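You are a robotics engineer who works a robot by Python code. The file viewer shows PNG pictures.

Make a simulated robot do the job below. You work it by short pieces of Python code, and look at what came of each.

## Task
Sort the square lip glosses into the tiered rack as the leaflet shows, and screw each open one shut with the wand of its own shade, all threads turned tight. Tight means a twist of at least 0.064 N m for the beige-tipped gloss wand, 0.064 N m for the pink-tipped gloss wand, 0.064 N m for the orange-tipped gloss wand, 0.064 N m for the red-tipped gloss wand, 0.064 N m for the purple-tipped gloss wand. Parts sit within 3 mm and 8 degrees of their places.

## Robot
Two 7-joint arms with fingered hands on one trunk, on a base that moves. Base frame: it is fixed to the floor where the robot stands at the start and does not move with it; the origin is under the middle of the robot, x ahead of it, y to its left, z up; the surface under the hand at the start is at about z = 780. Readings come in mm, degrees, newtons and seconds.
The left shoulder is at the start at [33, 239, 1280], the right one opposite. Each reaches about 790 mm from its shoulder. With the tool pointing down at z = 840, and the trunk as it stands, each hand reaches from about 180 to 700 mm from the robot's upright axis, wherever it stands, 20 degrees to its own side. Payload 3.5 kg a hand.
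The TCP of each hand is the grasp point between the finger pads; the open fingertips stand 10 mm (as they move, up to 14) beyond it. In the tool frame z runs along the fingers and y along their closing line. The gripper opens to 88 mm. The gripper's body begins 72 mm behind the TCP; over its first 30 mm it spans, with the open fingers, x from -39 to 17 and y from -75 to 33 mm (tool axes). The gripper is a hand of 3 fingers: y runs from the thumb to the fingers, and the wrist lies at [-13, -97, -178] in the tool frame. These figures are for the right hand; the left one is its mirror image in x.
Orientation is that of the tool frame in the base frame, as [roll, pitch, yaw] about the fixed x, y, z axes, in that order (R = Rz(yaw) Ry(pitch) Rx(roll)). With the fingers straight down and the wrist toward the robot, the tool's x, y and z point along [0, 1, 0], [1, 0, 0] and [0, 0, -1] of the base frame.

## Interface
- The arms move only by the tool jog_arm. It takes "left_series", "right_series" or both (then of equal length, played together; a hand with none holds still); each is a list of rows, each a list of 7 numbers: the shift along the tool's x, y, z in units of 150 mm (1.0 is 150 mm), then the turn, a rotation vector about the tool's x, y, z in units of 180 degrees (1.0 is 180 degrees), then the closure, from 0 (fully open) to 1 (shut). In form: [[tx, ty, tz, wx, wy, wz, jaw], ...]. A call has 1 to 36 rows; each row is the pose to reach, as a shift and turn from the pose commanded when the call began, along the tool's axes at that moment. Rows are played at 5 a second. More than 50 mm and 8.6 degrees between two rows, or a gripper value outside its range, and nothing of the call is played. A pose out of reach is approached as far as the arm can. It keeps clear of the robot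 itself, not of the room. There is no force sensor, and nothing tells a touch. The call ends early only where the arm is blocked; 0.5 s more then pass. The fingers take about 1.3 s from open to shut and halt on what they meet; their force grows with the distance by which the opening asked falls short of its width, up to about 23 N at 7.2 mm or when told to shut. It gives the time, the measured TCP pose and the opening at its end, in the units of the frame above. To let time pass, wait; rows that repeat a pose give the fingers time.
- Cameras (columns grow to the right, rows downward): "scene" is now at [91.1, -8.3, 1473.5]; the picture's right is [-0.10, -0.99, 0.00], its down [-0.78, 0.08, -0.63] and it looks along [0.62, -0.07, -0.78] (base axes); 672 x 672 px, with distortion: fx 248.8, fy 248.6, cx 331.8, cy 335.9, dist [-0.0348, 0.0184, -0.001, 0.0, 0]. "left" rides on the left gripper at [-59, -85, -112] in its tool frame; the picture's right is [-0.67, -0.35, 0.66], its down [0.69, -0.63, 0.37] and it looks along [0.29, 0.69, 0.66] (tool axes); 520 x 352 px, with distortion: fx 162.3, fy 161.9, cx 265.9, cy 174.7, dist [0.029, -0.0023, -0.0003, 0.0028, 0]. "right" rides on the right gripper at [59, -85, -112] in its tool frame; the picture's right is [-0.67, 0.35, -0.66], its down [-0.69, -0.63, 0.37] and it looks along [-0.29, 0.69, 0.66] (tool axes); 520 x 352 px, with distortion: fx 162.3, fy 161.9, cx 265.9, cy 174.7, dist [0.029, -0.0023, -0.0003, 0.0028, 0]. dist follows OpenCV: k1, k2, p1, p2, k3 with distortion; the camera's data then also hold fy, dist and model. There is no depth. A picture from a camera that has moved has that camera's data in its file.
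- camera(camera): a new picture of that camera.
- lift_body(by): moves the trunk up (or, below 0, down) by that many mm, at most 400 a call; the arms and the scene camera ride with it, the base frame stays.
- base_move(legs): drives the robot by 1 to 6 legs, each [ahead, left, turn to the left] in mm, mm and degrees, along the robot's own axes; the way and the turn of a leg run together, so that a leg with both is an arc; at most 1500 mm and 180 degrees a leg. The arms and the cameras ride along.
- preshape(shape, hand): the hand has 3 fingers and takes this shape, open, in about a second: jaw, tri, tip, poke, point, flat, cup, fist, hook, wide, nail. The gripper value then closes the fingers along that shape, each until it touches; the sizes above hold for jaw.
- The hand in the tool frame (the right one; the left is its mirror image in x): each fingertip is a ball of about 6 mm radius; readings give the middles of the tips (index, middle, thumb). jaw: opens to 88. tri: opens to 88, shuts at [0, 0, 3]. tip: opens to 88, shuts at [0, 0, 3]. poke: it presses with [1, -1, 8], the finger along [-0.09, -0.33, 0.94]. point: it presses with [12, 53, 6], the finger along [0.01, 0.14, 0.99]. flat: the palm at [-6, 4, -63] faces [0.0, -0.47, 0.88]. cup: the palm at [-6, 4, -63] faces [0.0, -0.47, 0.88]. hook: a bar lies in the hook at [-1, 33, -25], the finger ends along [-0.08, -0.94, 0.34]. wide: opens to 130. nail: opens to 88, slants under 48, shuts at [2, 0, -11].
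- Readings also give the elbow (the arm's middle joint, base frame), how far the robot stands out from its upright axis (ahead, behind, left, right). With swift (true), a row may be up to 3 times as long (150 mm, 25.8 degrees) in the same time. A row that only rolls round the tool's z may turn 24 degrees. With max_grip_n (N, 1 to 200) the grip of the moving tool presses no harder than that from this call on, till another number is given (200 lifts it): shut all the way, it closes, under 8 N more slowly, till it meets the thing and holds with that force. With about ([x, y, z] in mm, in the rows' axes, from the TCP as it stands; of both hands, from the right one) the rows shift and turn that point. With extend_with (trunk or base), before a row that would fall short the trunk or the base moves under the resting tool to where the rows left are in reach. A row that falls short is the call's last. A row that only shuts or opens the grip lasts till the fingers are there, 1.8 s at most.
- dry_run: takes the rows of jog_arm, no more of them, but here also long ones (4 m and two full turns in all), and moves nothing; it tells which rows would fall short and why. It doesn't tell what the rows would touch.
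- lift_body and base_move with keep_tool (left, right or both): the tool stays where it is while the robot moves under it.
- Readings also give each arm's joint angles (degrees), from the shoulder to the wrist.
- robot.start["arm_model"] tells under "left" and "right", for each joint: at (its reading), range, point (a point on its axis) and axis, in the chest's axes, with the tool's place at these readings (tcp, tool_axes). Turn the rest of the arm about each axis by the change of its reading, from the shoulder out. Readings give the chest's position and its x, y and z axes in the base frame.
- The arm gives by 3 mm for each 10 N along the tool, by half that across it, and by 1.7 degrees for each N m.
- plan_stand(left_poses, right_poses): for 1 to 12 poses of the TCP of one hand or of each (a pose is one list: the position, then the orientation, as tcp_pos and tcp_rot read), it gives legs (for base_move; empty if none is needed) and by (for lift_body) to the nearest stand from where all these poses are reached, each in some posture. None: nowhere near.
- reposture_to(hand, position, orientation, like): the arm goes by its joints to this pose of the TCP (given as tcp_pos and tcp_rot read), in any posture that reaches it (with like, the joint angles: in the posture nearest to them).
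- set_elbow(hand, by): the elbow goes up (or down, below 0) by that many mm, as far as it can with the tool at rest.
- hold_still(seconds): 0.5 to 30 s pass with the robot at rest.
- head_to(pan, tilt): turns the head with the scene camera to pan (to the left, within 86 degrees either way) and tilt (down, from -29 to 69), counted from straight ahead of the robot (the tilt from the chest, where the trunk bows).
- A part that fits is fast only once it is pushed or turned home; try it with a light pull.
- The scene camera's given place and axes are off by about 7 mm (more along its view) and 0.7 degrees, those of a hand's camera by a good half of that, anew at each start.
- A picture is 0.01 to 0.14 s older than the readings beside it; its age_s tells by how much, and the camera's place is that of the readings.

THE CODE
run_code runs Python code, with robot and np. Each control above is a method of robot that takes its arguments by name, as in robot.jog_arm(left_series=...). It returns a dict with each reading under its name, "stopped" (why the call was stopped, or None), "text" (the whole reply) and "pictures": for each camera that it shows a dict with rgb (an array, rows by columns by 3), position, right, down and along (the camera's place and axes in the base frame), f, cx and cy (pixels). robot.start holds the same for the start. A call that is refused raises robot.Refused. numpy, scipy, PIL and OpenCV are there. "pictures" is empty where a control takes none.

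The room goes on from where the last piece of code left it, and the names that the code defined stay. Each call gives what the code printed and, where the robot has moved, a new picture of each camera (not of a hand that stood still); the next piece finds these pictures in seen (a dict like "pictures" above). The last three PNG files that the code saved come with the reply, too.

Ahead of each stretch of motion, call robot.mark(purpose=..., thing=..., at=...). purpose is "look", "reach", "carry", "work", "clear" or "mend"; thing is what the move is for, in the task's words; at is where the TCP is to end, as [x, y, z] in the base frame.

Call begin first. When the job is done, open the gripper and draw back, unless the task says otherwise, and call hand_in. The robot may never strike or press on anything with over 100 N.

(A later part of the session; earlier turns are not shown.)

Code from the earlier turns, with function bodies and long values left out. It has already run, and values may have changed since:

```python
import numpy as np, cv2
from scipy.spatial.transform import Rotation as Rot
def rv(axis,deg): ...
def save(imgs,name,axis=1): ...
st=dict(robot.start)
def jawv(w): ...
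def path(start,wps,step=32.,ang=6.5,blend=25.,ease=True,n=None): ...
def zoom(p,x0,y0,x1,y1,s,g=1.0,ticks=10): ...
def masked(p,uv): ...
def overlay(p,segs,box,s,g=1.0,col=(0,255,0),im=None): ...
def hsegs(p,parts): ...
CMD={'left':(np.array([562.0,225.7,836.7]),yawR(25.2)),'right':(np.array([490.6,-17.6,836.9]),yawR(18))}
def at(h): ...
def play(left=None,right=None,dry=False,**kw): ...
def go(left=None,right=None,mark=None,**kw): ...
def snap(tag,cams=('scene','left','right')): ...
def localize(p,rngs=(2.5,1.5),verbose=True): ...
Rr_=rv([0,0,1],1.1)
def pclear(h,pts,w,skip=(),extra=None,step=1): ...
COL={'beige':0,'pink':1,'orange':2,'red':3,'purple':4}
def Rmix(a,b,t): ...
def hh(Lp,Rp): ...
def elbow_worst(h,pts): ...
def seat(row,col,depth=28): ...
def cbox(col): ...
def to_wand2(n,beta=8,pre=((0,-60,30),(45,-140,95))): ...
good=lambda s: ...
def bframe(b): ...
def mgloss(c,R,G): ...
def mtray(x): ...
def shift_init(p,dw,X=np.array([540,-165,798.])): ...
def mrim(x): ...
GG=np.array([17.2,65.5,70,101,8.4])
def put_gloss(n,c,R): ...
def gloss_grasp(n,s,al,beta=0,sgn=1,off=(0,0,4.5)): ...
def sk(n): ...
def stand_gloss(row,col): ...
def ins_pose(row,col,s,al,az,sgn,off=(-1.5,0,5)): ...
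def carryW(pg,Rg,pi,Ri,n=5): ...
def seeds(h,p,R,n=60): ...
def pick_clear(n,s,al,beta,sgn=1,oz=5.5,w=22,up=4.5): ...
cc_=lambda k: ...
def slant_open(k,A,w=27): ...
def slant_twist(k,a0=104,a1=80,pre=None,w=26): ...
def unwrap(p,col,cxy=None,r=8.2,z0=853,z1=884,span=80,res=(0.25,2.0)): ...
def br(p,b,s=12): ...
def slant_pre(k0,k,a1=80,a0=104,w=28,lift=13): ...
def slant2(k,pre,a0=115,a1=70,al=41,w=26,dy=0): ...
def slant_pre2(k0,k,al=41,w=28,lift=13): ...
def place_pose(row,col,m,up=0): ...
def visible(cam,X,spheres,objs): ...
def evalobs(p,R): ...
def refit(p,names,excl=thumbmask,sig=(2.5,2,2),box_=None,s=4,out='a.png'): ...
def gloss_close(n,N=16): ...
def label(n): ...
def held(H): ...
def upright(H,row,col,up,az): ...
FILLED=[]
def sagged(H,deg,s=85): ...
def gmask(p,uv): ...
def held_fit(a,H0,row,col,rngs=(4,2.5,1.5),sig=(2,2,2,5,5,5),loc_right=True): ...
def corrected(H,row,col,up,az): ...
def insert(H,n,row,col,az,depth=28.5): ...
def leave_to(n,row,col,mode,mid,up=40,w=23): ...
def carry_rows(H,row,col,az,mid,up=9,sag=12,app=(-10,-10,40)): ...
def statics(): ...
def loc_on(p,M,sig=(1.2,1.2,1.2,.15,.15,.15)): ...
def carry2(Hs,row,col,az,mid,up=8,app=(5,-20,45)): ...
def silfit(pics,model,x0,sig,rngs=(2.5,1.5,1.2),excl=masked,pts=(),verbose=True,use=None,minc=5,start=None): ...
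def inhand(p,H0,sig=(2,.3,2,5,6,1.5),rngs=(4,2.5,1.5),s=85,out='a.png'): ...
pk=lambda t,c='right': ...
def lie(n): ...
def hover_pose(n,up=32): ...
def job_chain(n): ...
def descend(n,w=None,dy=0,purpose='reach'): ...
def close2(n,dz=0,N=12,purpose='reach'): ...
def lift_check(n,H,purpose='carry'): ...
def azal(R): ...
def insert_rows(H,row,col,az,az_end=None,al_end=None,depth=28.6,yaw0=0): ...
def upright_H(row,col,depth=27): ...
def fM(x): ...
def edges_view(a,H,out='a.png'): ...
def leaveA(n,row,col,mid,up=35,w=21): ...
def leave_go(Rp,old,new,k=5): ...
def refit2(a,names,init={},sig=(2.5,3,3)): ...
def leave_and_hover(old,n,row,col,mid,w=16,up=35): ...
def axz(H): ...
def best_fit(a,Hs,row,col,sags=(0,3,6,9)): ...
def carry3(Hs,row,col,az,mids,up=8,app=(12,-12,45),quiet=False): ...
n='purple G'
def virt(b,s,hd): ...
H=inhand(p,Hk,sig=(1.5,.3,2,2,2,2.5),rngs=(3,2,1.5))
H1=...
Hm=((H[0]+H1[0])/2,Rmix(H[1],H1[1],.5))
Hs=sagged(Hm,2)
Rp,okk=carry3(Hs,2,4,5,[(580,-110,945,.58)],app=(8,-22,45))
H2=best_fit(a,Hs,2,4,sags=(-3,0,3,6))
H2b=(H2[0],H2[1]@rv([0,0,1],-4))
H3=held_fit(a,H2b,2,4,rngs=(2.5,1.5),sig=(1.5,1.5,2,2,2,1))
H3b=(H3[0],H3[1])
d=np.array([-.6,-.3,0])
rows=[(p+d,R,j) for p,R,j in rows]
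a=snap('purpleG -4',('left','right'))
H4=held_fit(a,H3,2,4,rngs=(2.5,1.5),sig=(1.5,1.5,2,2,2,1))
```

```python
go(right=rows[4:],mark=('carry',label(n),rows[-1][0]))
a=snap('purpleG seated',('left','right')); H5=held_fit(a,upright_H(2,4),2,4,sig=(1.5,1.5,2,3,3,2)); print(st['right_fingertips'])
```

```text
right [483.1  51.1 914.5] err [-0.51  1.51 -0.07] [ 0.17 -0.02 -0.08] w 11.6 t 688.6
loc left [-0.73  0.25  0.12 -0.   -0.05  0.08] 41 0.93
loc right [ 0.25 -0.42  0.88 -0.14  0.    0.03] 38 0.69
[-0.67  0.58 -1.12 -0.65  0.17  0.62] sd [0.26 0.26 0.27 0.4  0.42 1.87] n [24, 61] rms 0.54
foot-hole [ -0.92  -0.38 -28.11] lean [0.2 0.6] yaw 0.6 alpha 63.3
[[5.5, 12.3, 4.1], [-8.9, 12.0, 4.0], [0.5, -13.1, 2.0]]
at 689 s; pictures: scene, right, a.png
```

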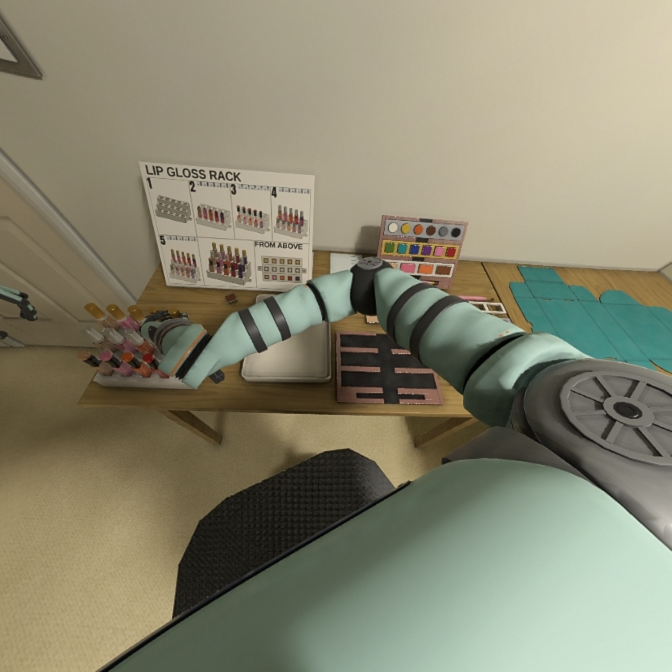

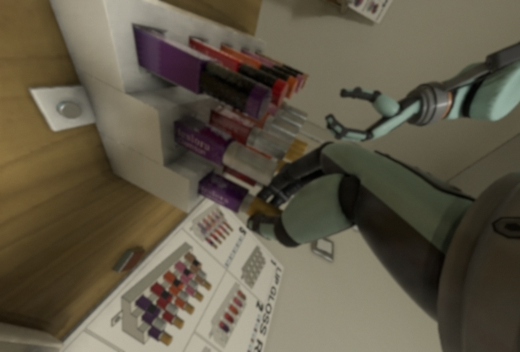

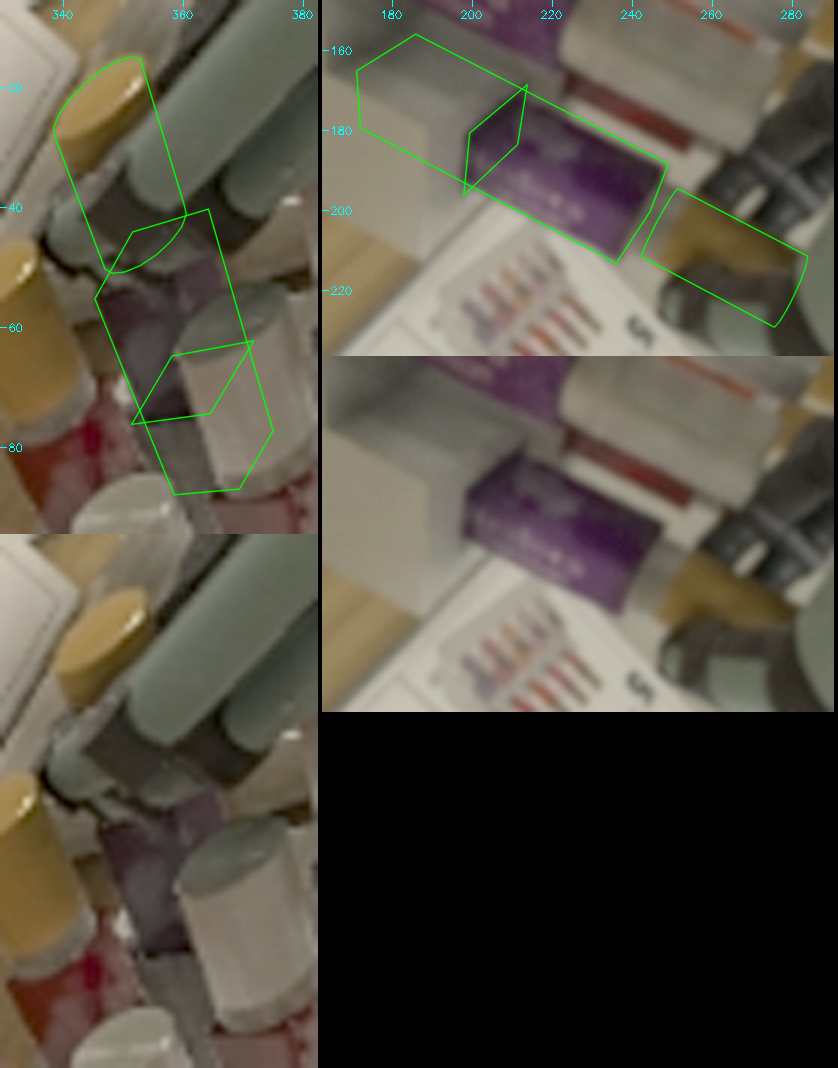

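```python
FILLED.append((2,4)); stand_gloss(2,4); p0,R0=CMD['right']; j0=jawv(19.5); Rf=rv([0,0,1],-8)@R0
W=[(p0+[-2,-1,46],R0,j0),(np.array([450,-20,990.]),Rmix(R0,Rf,.5),jawv(45)),(np.array([410,-100,990.]),Rf,0.)]
Rp=[(p0,R0,j0),(p0+[0,0,4],R0,j0)]+path((p0+[0,0,4],R0,j0),W,step=30,ang=6.5,blend=20)
print(len(Rp),pclear('right',Rp[:5],20,skip=['g_r24']),pclear('right',Rp[4:],20),elbow_worst('right',Rp),st['left_grip_width'])
assert pclear('right',Rp[4:],20)[1][0]>8
go(right=Rp,mark=('clear',label(n)))
a=snap('final')
save([zoom(a['scene'],70,290,230,400,6,.7,0)],'a.png'); save([zoom(a['left'],200,0,520,260,3,.7,0)],'b.png'); save([zoom(a['right'],100,0,400,250,3,.7,0)],'c.png')
```

```text
12 (0, (3.3, 'g_r13cap', 'idx1')) (0, (21.1, 'g_r24cap', 'idx0')) (array([ 224., -366.,  856.,  275.]), np.float64(275.0), np.float64(439.0)) 30.1
right [411.7 -99.5 988.4] err [ 1.7  0.5 -1.6] [-0.11  0.04 -0.21] w 80.5 t 692.7
at 693 s; pictures: scene, right, a.png, b.png, c.png
```

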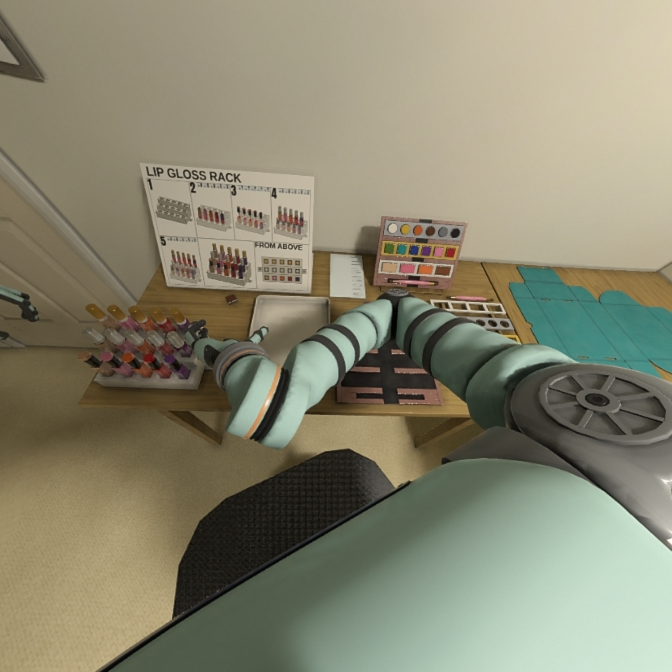

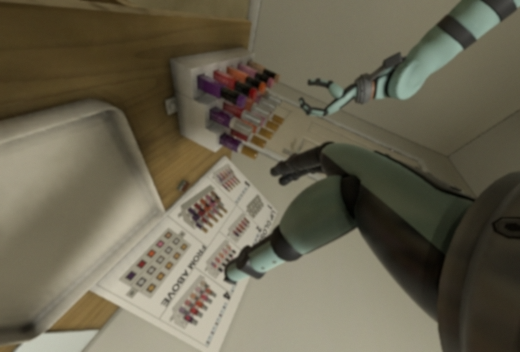

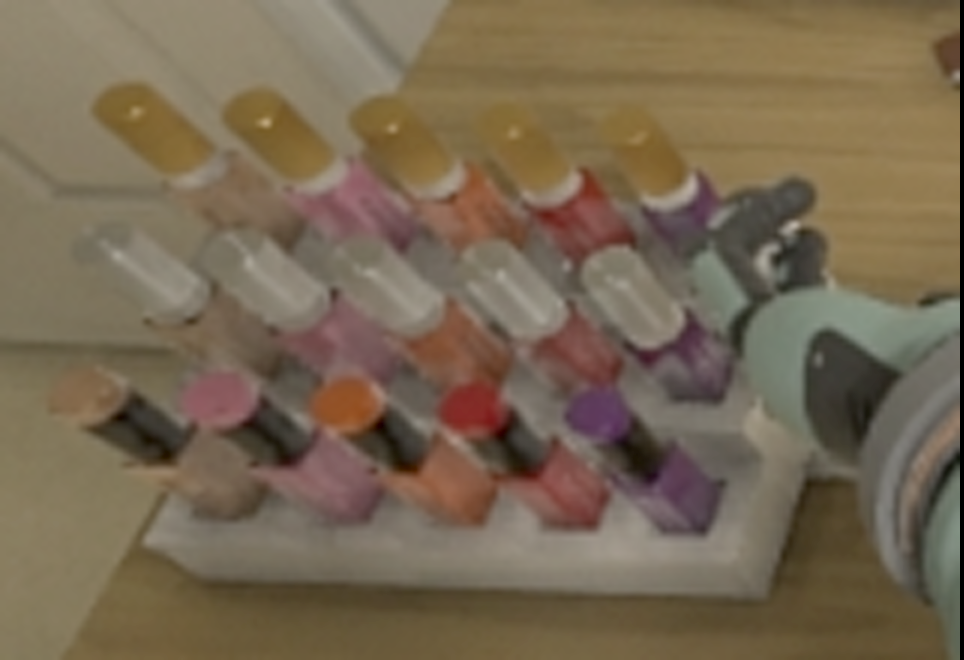

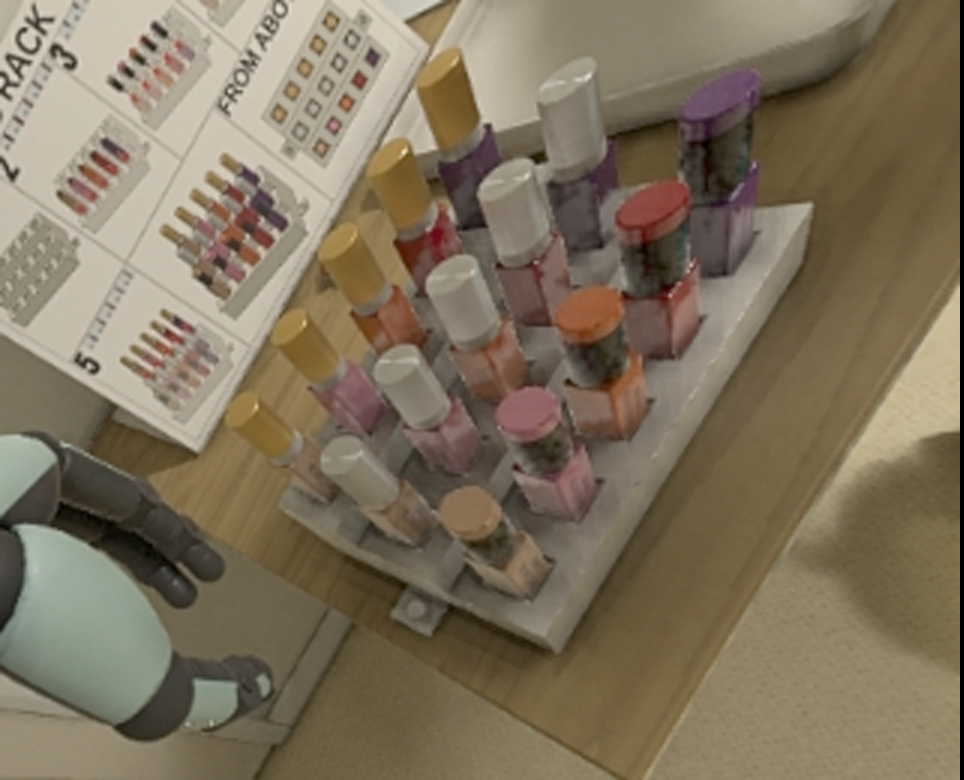

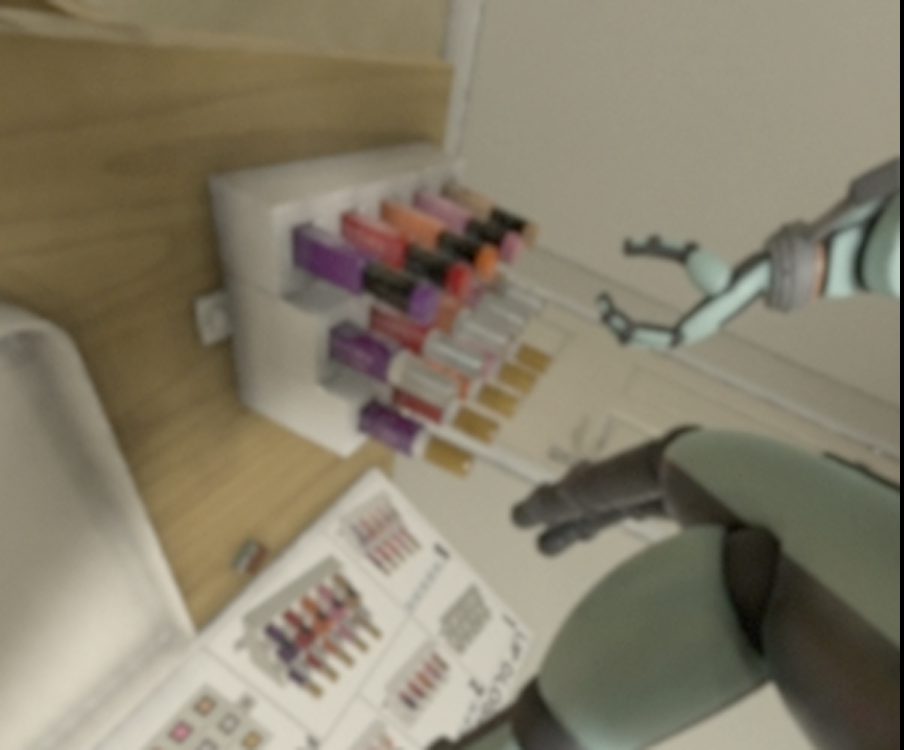

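```python
bx=[cbox(k) for k in range(5)]+[(seat(*f)+[0,0,51],Rr_,np.array([10,10,51.])) for f in FILLED]
for c_ in ('left','right'):
    a[c_]['boxes']=bx; localize(a[c_])
l=a['left']
M=[V for f in FILLED for V in mgloss(seat(*f),Rr_,GG)]
caps=[mgloss(seat(*f),Rr_,GG)[1] for f in FILLED]
save([overlay(l,hsegs(l,caps),(265,5,470,200),5,.65)],'a.png')
save([overlay(a['right'],hsegs(a['right'],caps),(190,70,300,170),8,.65)],'b.png')
for i,f in enumerate(FILLED):
    for c_ in ('left','right'): a[c_]['boxes']=[b for k,b in enumerate(bx) if k!=5+i]
    def P_(x): return seat(*f)+[0,0,x[0]],Rot.from_rotvec(np.radians([x[1],x[2],0])).as_matrix()@Rr_
    try:
        x_=silfit([l,a['right']],lambda x:mgloss(*P_(x),GG),np.zeros(3),(3,3,3),rngs=(3,2,1.5),excl=masked,minc=4,verbose=False); print(f,COL[f[1]],'dz, lean',x_.round(1))
    except Exception as ex: print(f,'fail',ex)
```

```text
loc left [-0.24  0.11  0.54  0.01 -0.06  0.1 ] 48 0.99
loc right [ 0.41  0.32  0.22 -0.21  0.1   0.03] 28 0.64
(1, 0) fail 0
(1, 1) fail 1
(1, 2) fail 2
(1, 3) fail 3
(1, 4) fail 4
(2, 0) fail 0
(2, 3) fail 3
(2, 1) fail 1
(2, 2) fail 2
(2, 4) fail 4
at 693 s; pictures: a.png, b.png
```

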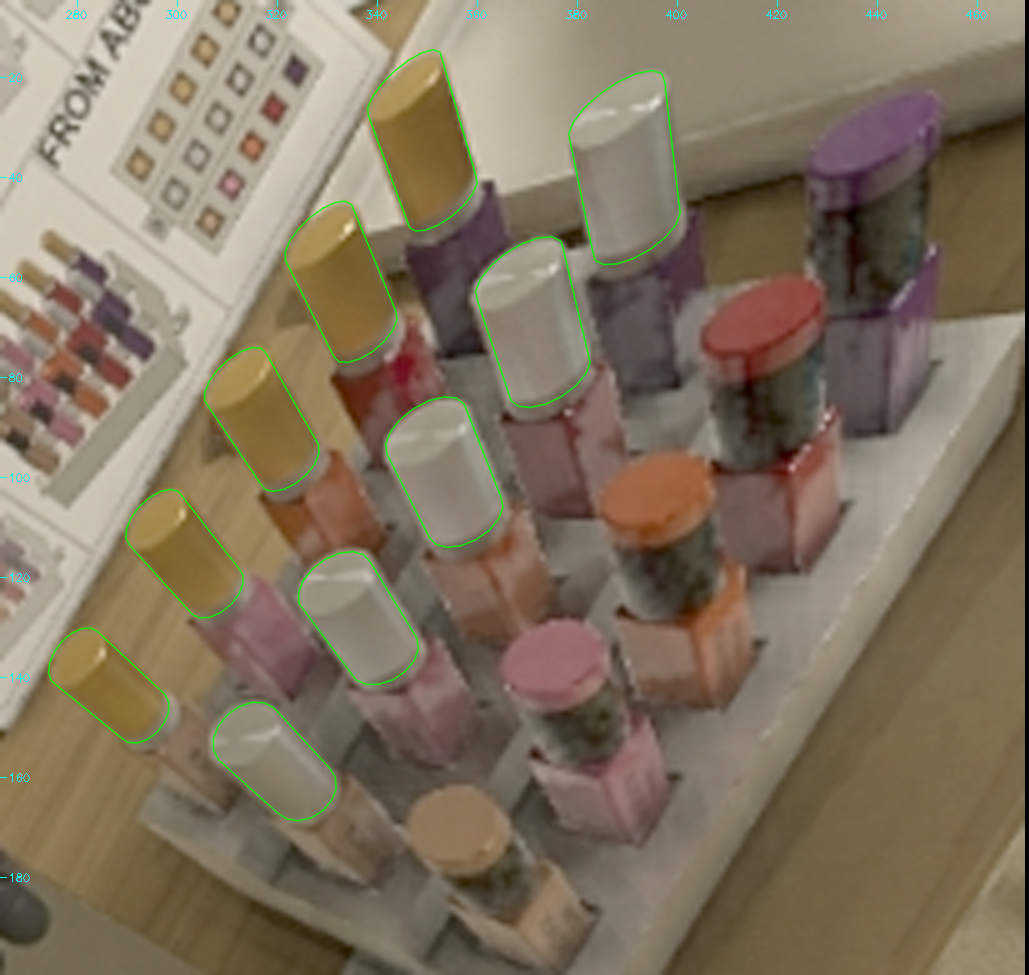

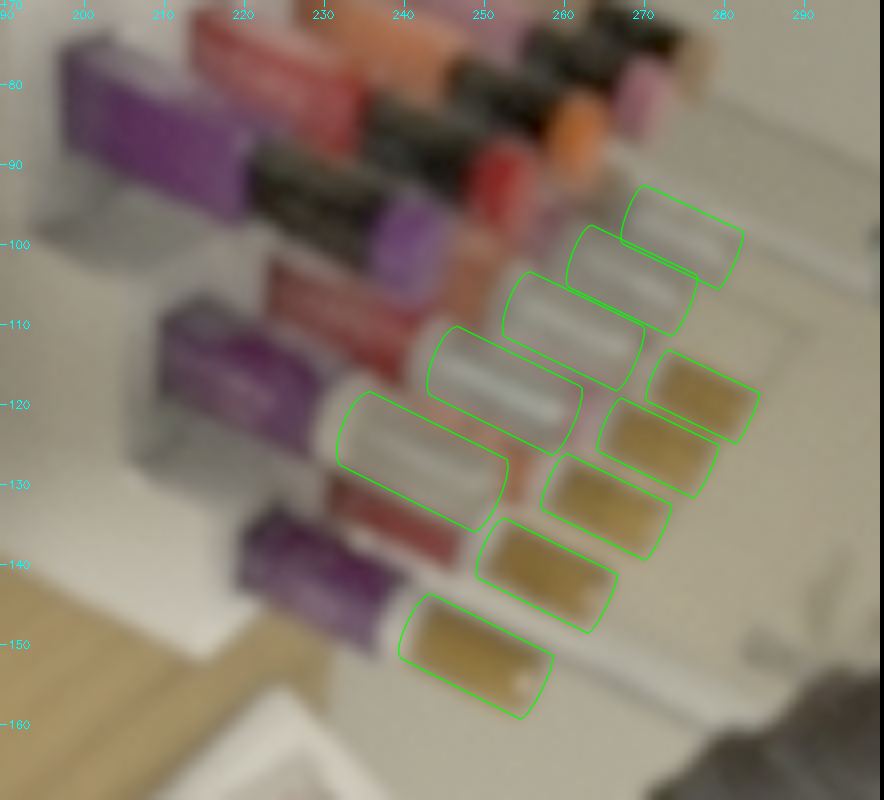

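```python
p0,R0=CMD['left']
Lp=path(at('left'),[(p0+[-35,30,50],R0,0.)],step=22)
print(len(Lp),pclear('left',Lp,30),hh(Lp,[at('right')]))
assert pclear('left',Lp,30)[1][0]>15
go(left=Lp,mark=('clear','hands clear of the lip gloss rack'))
a=snap('end'); print(st['left_grip_width'],st['right_grip_width'])
save([zoom(a['scene'],60,150,600,430,2,.7,0)],'a.png')
```

```text
5 (0, (65.6, 'g_r20cap', 'idx0')) (297, 0)
left [384.1 316.  999.5] err [-0.9  1.  -0.5] [ 0.18 -0.38 -0.1 ] w 81.0 t 696.9
81.0 80.5
at 698 s; pictures: scene, left, a.png
```

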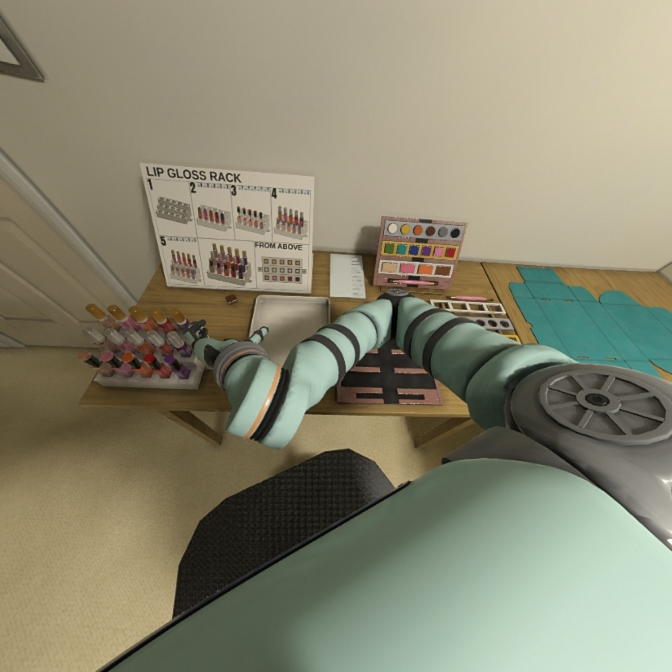

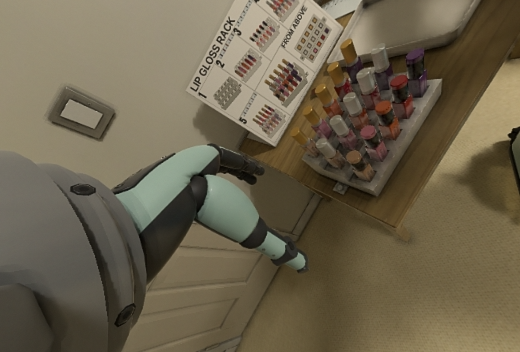

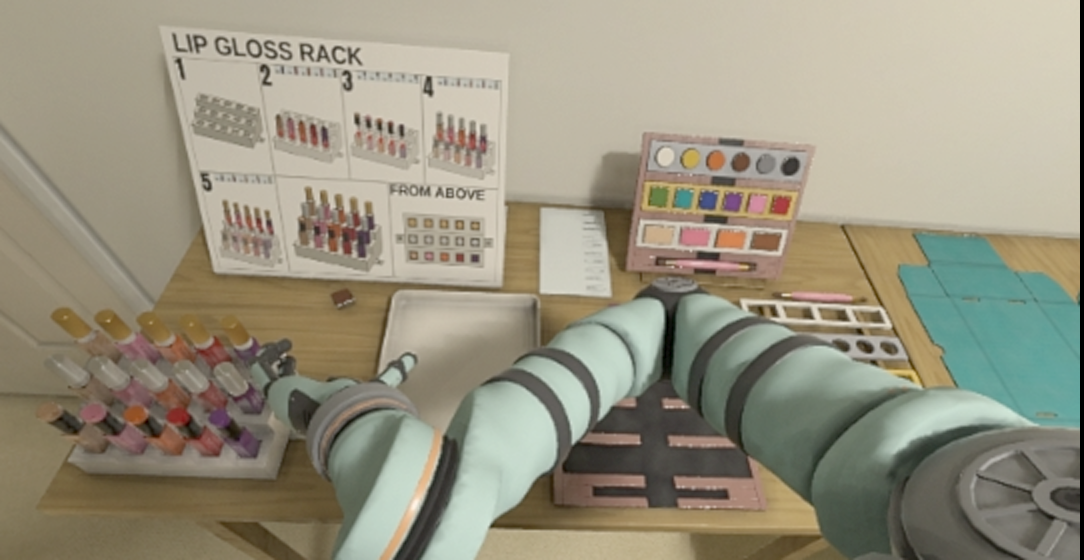

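Request:
hand_in()

```text
Handed in.
```

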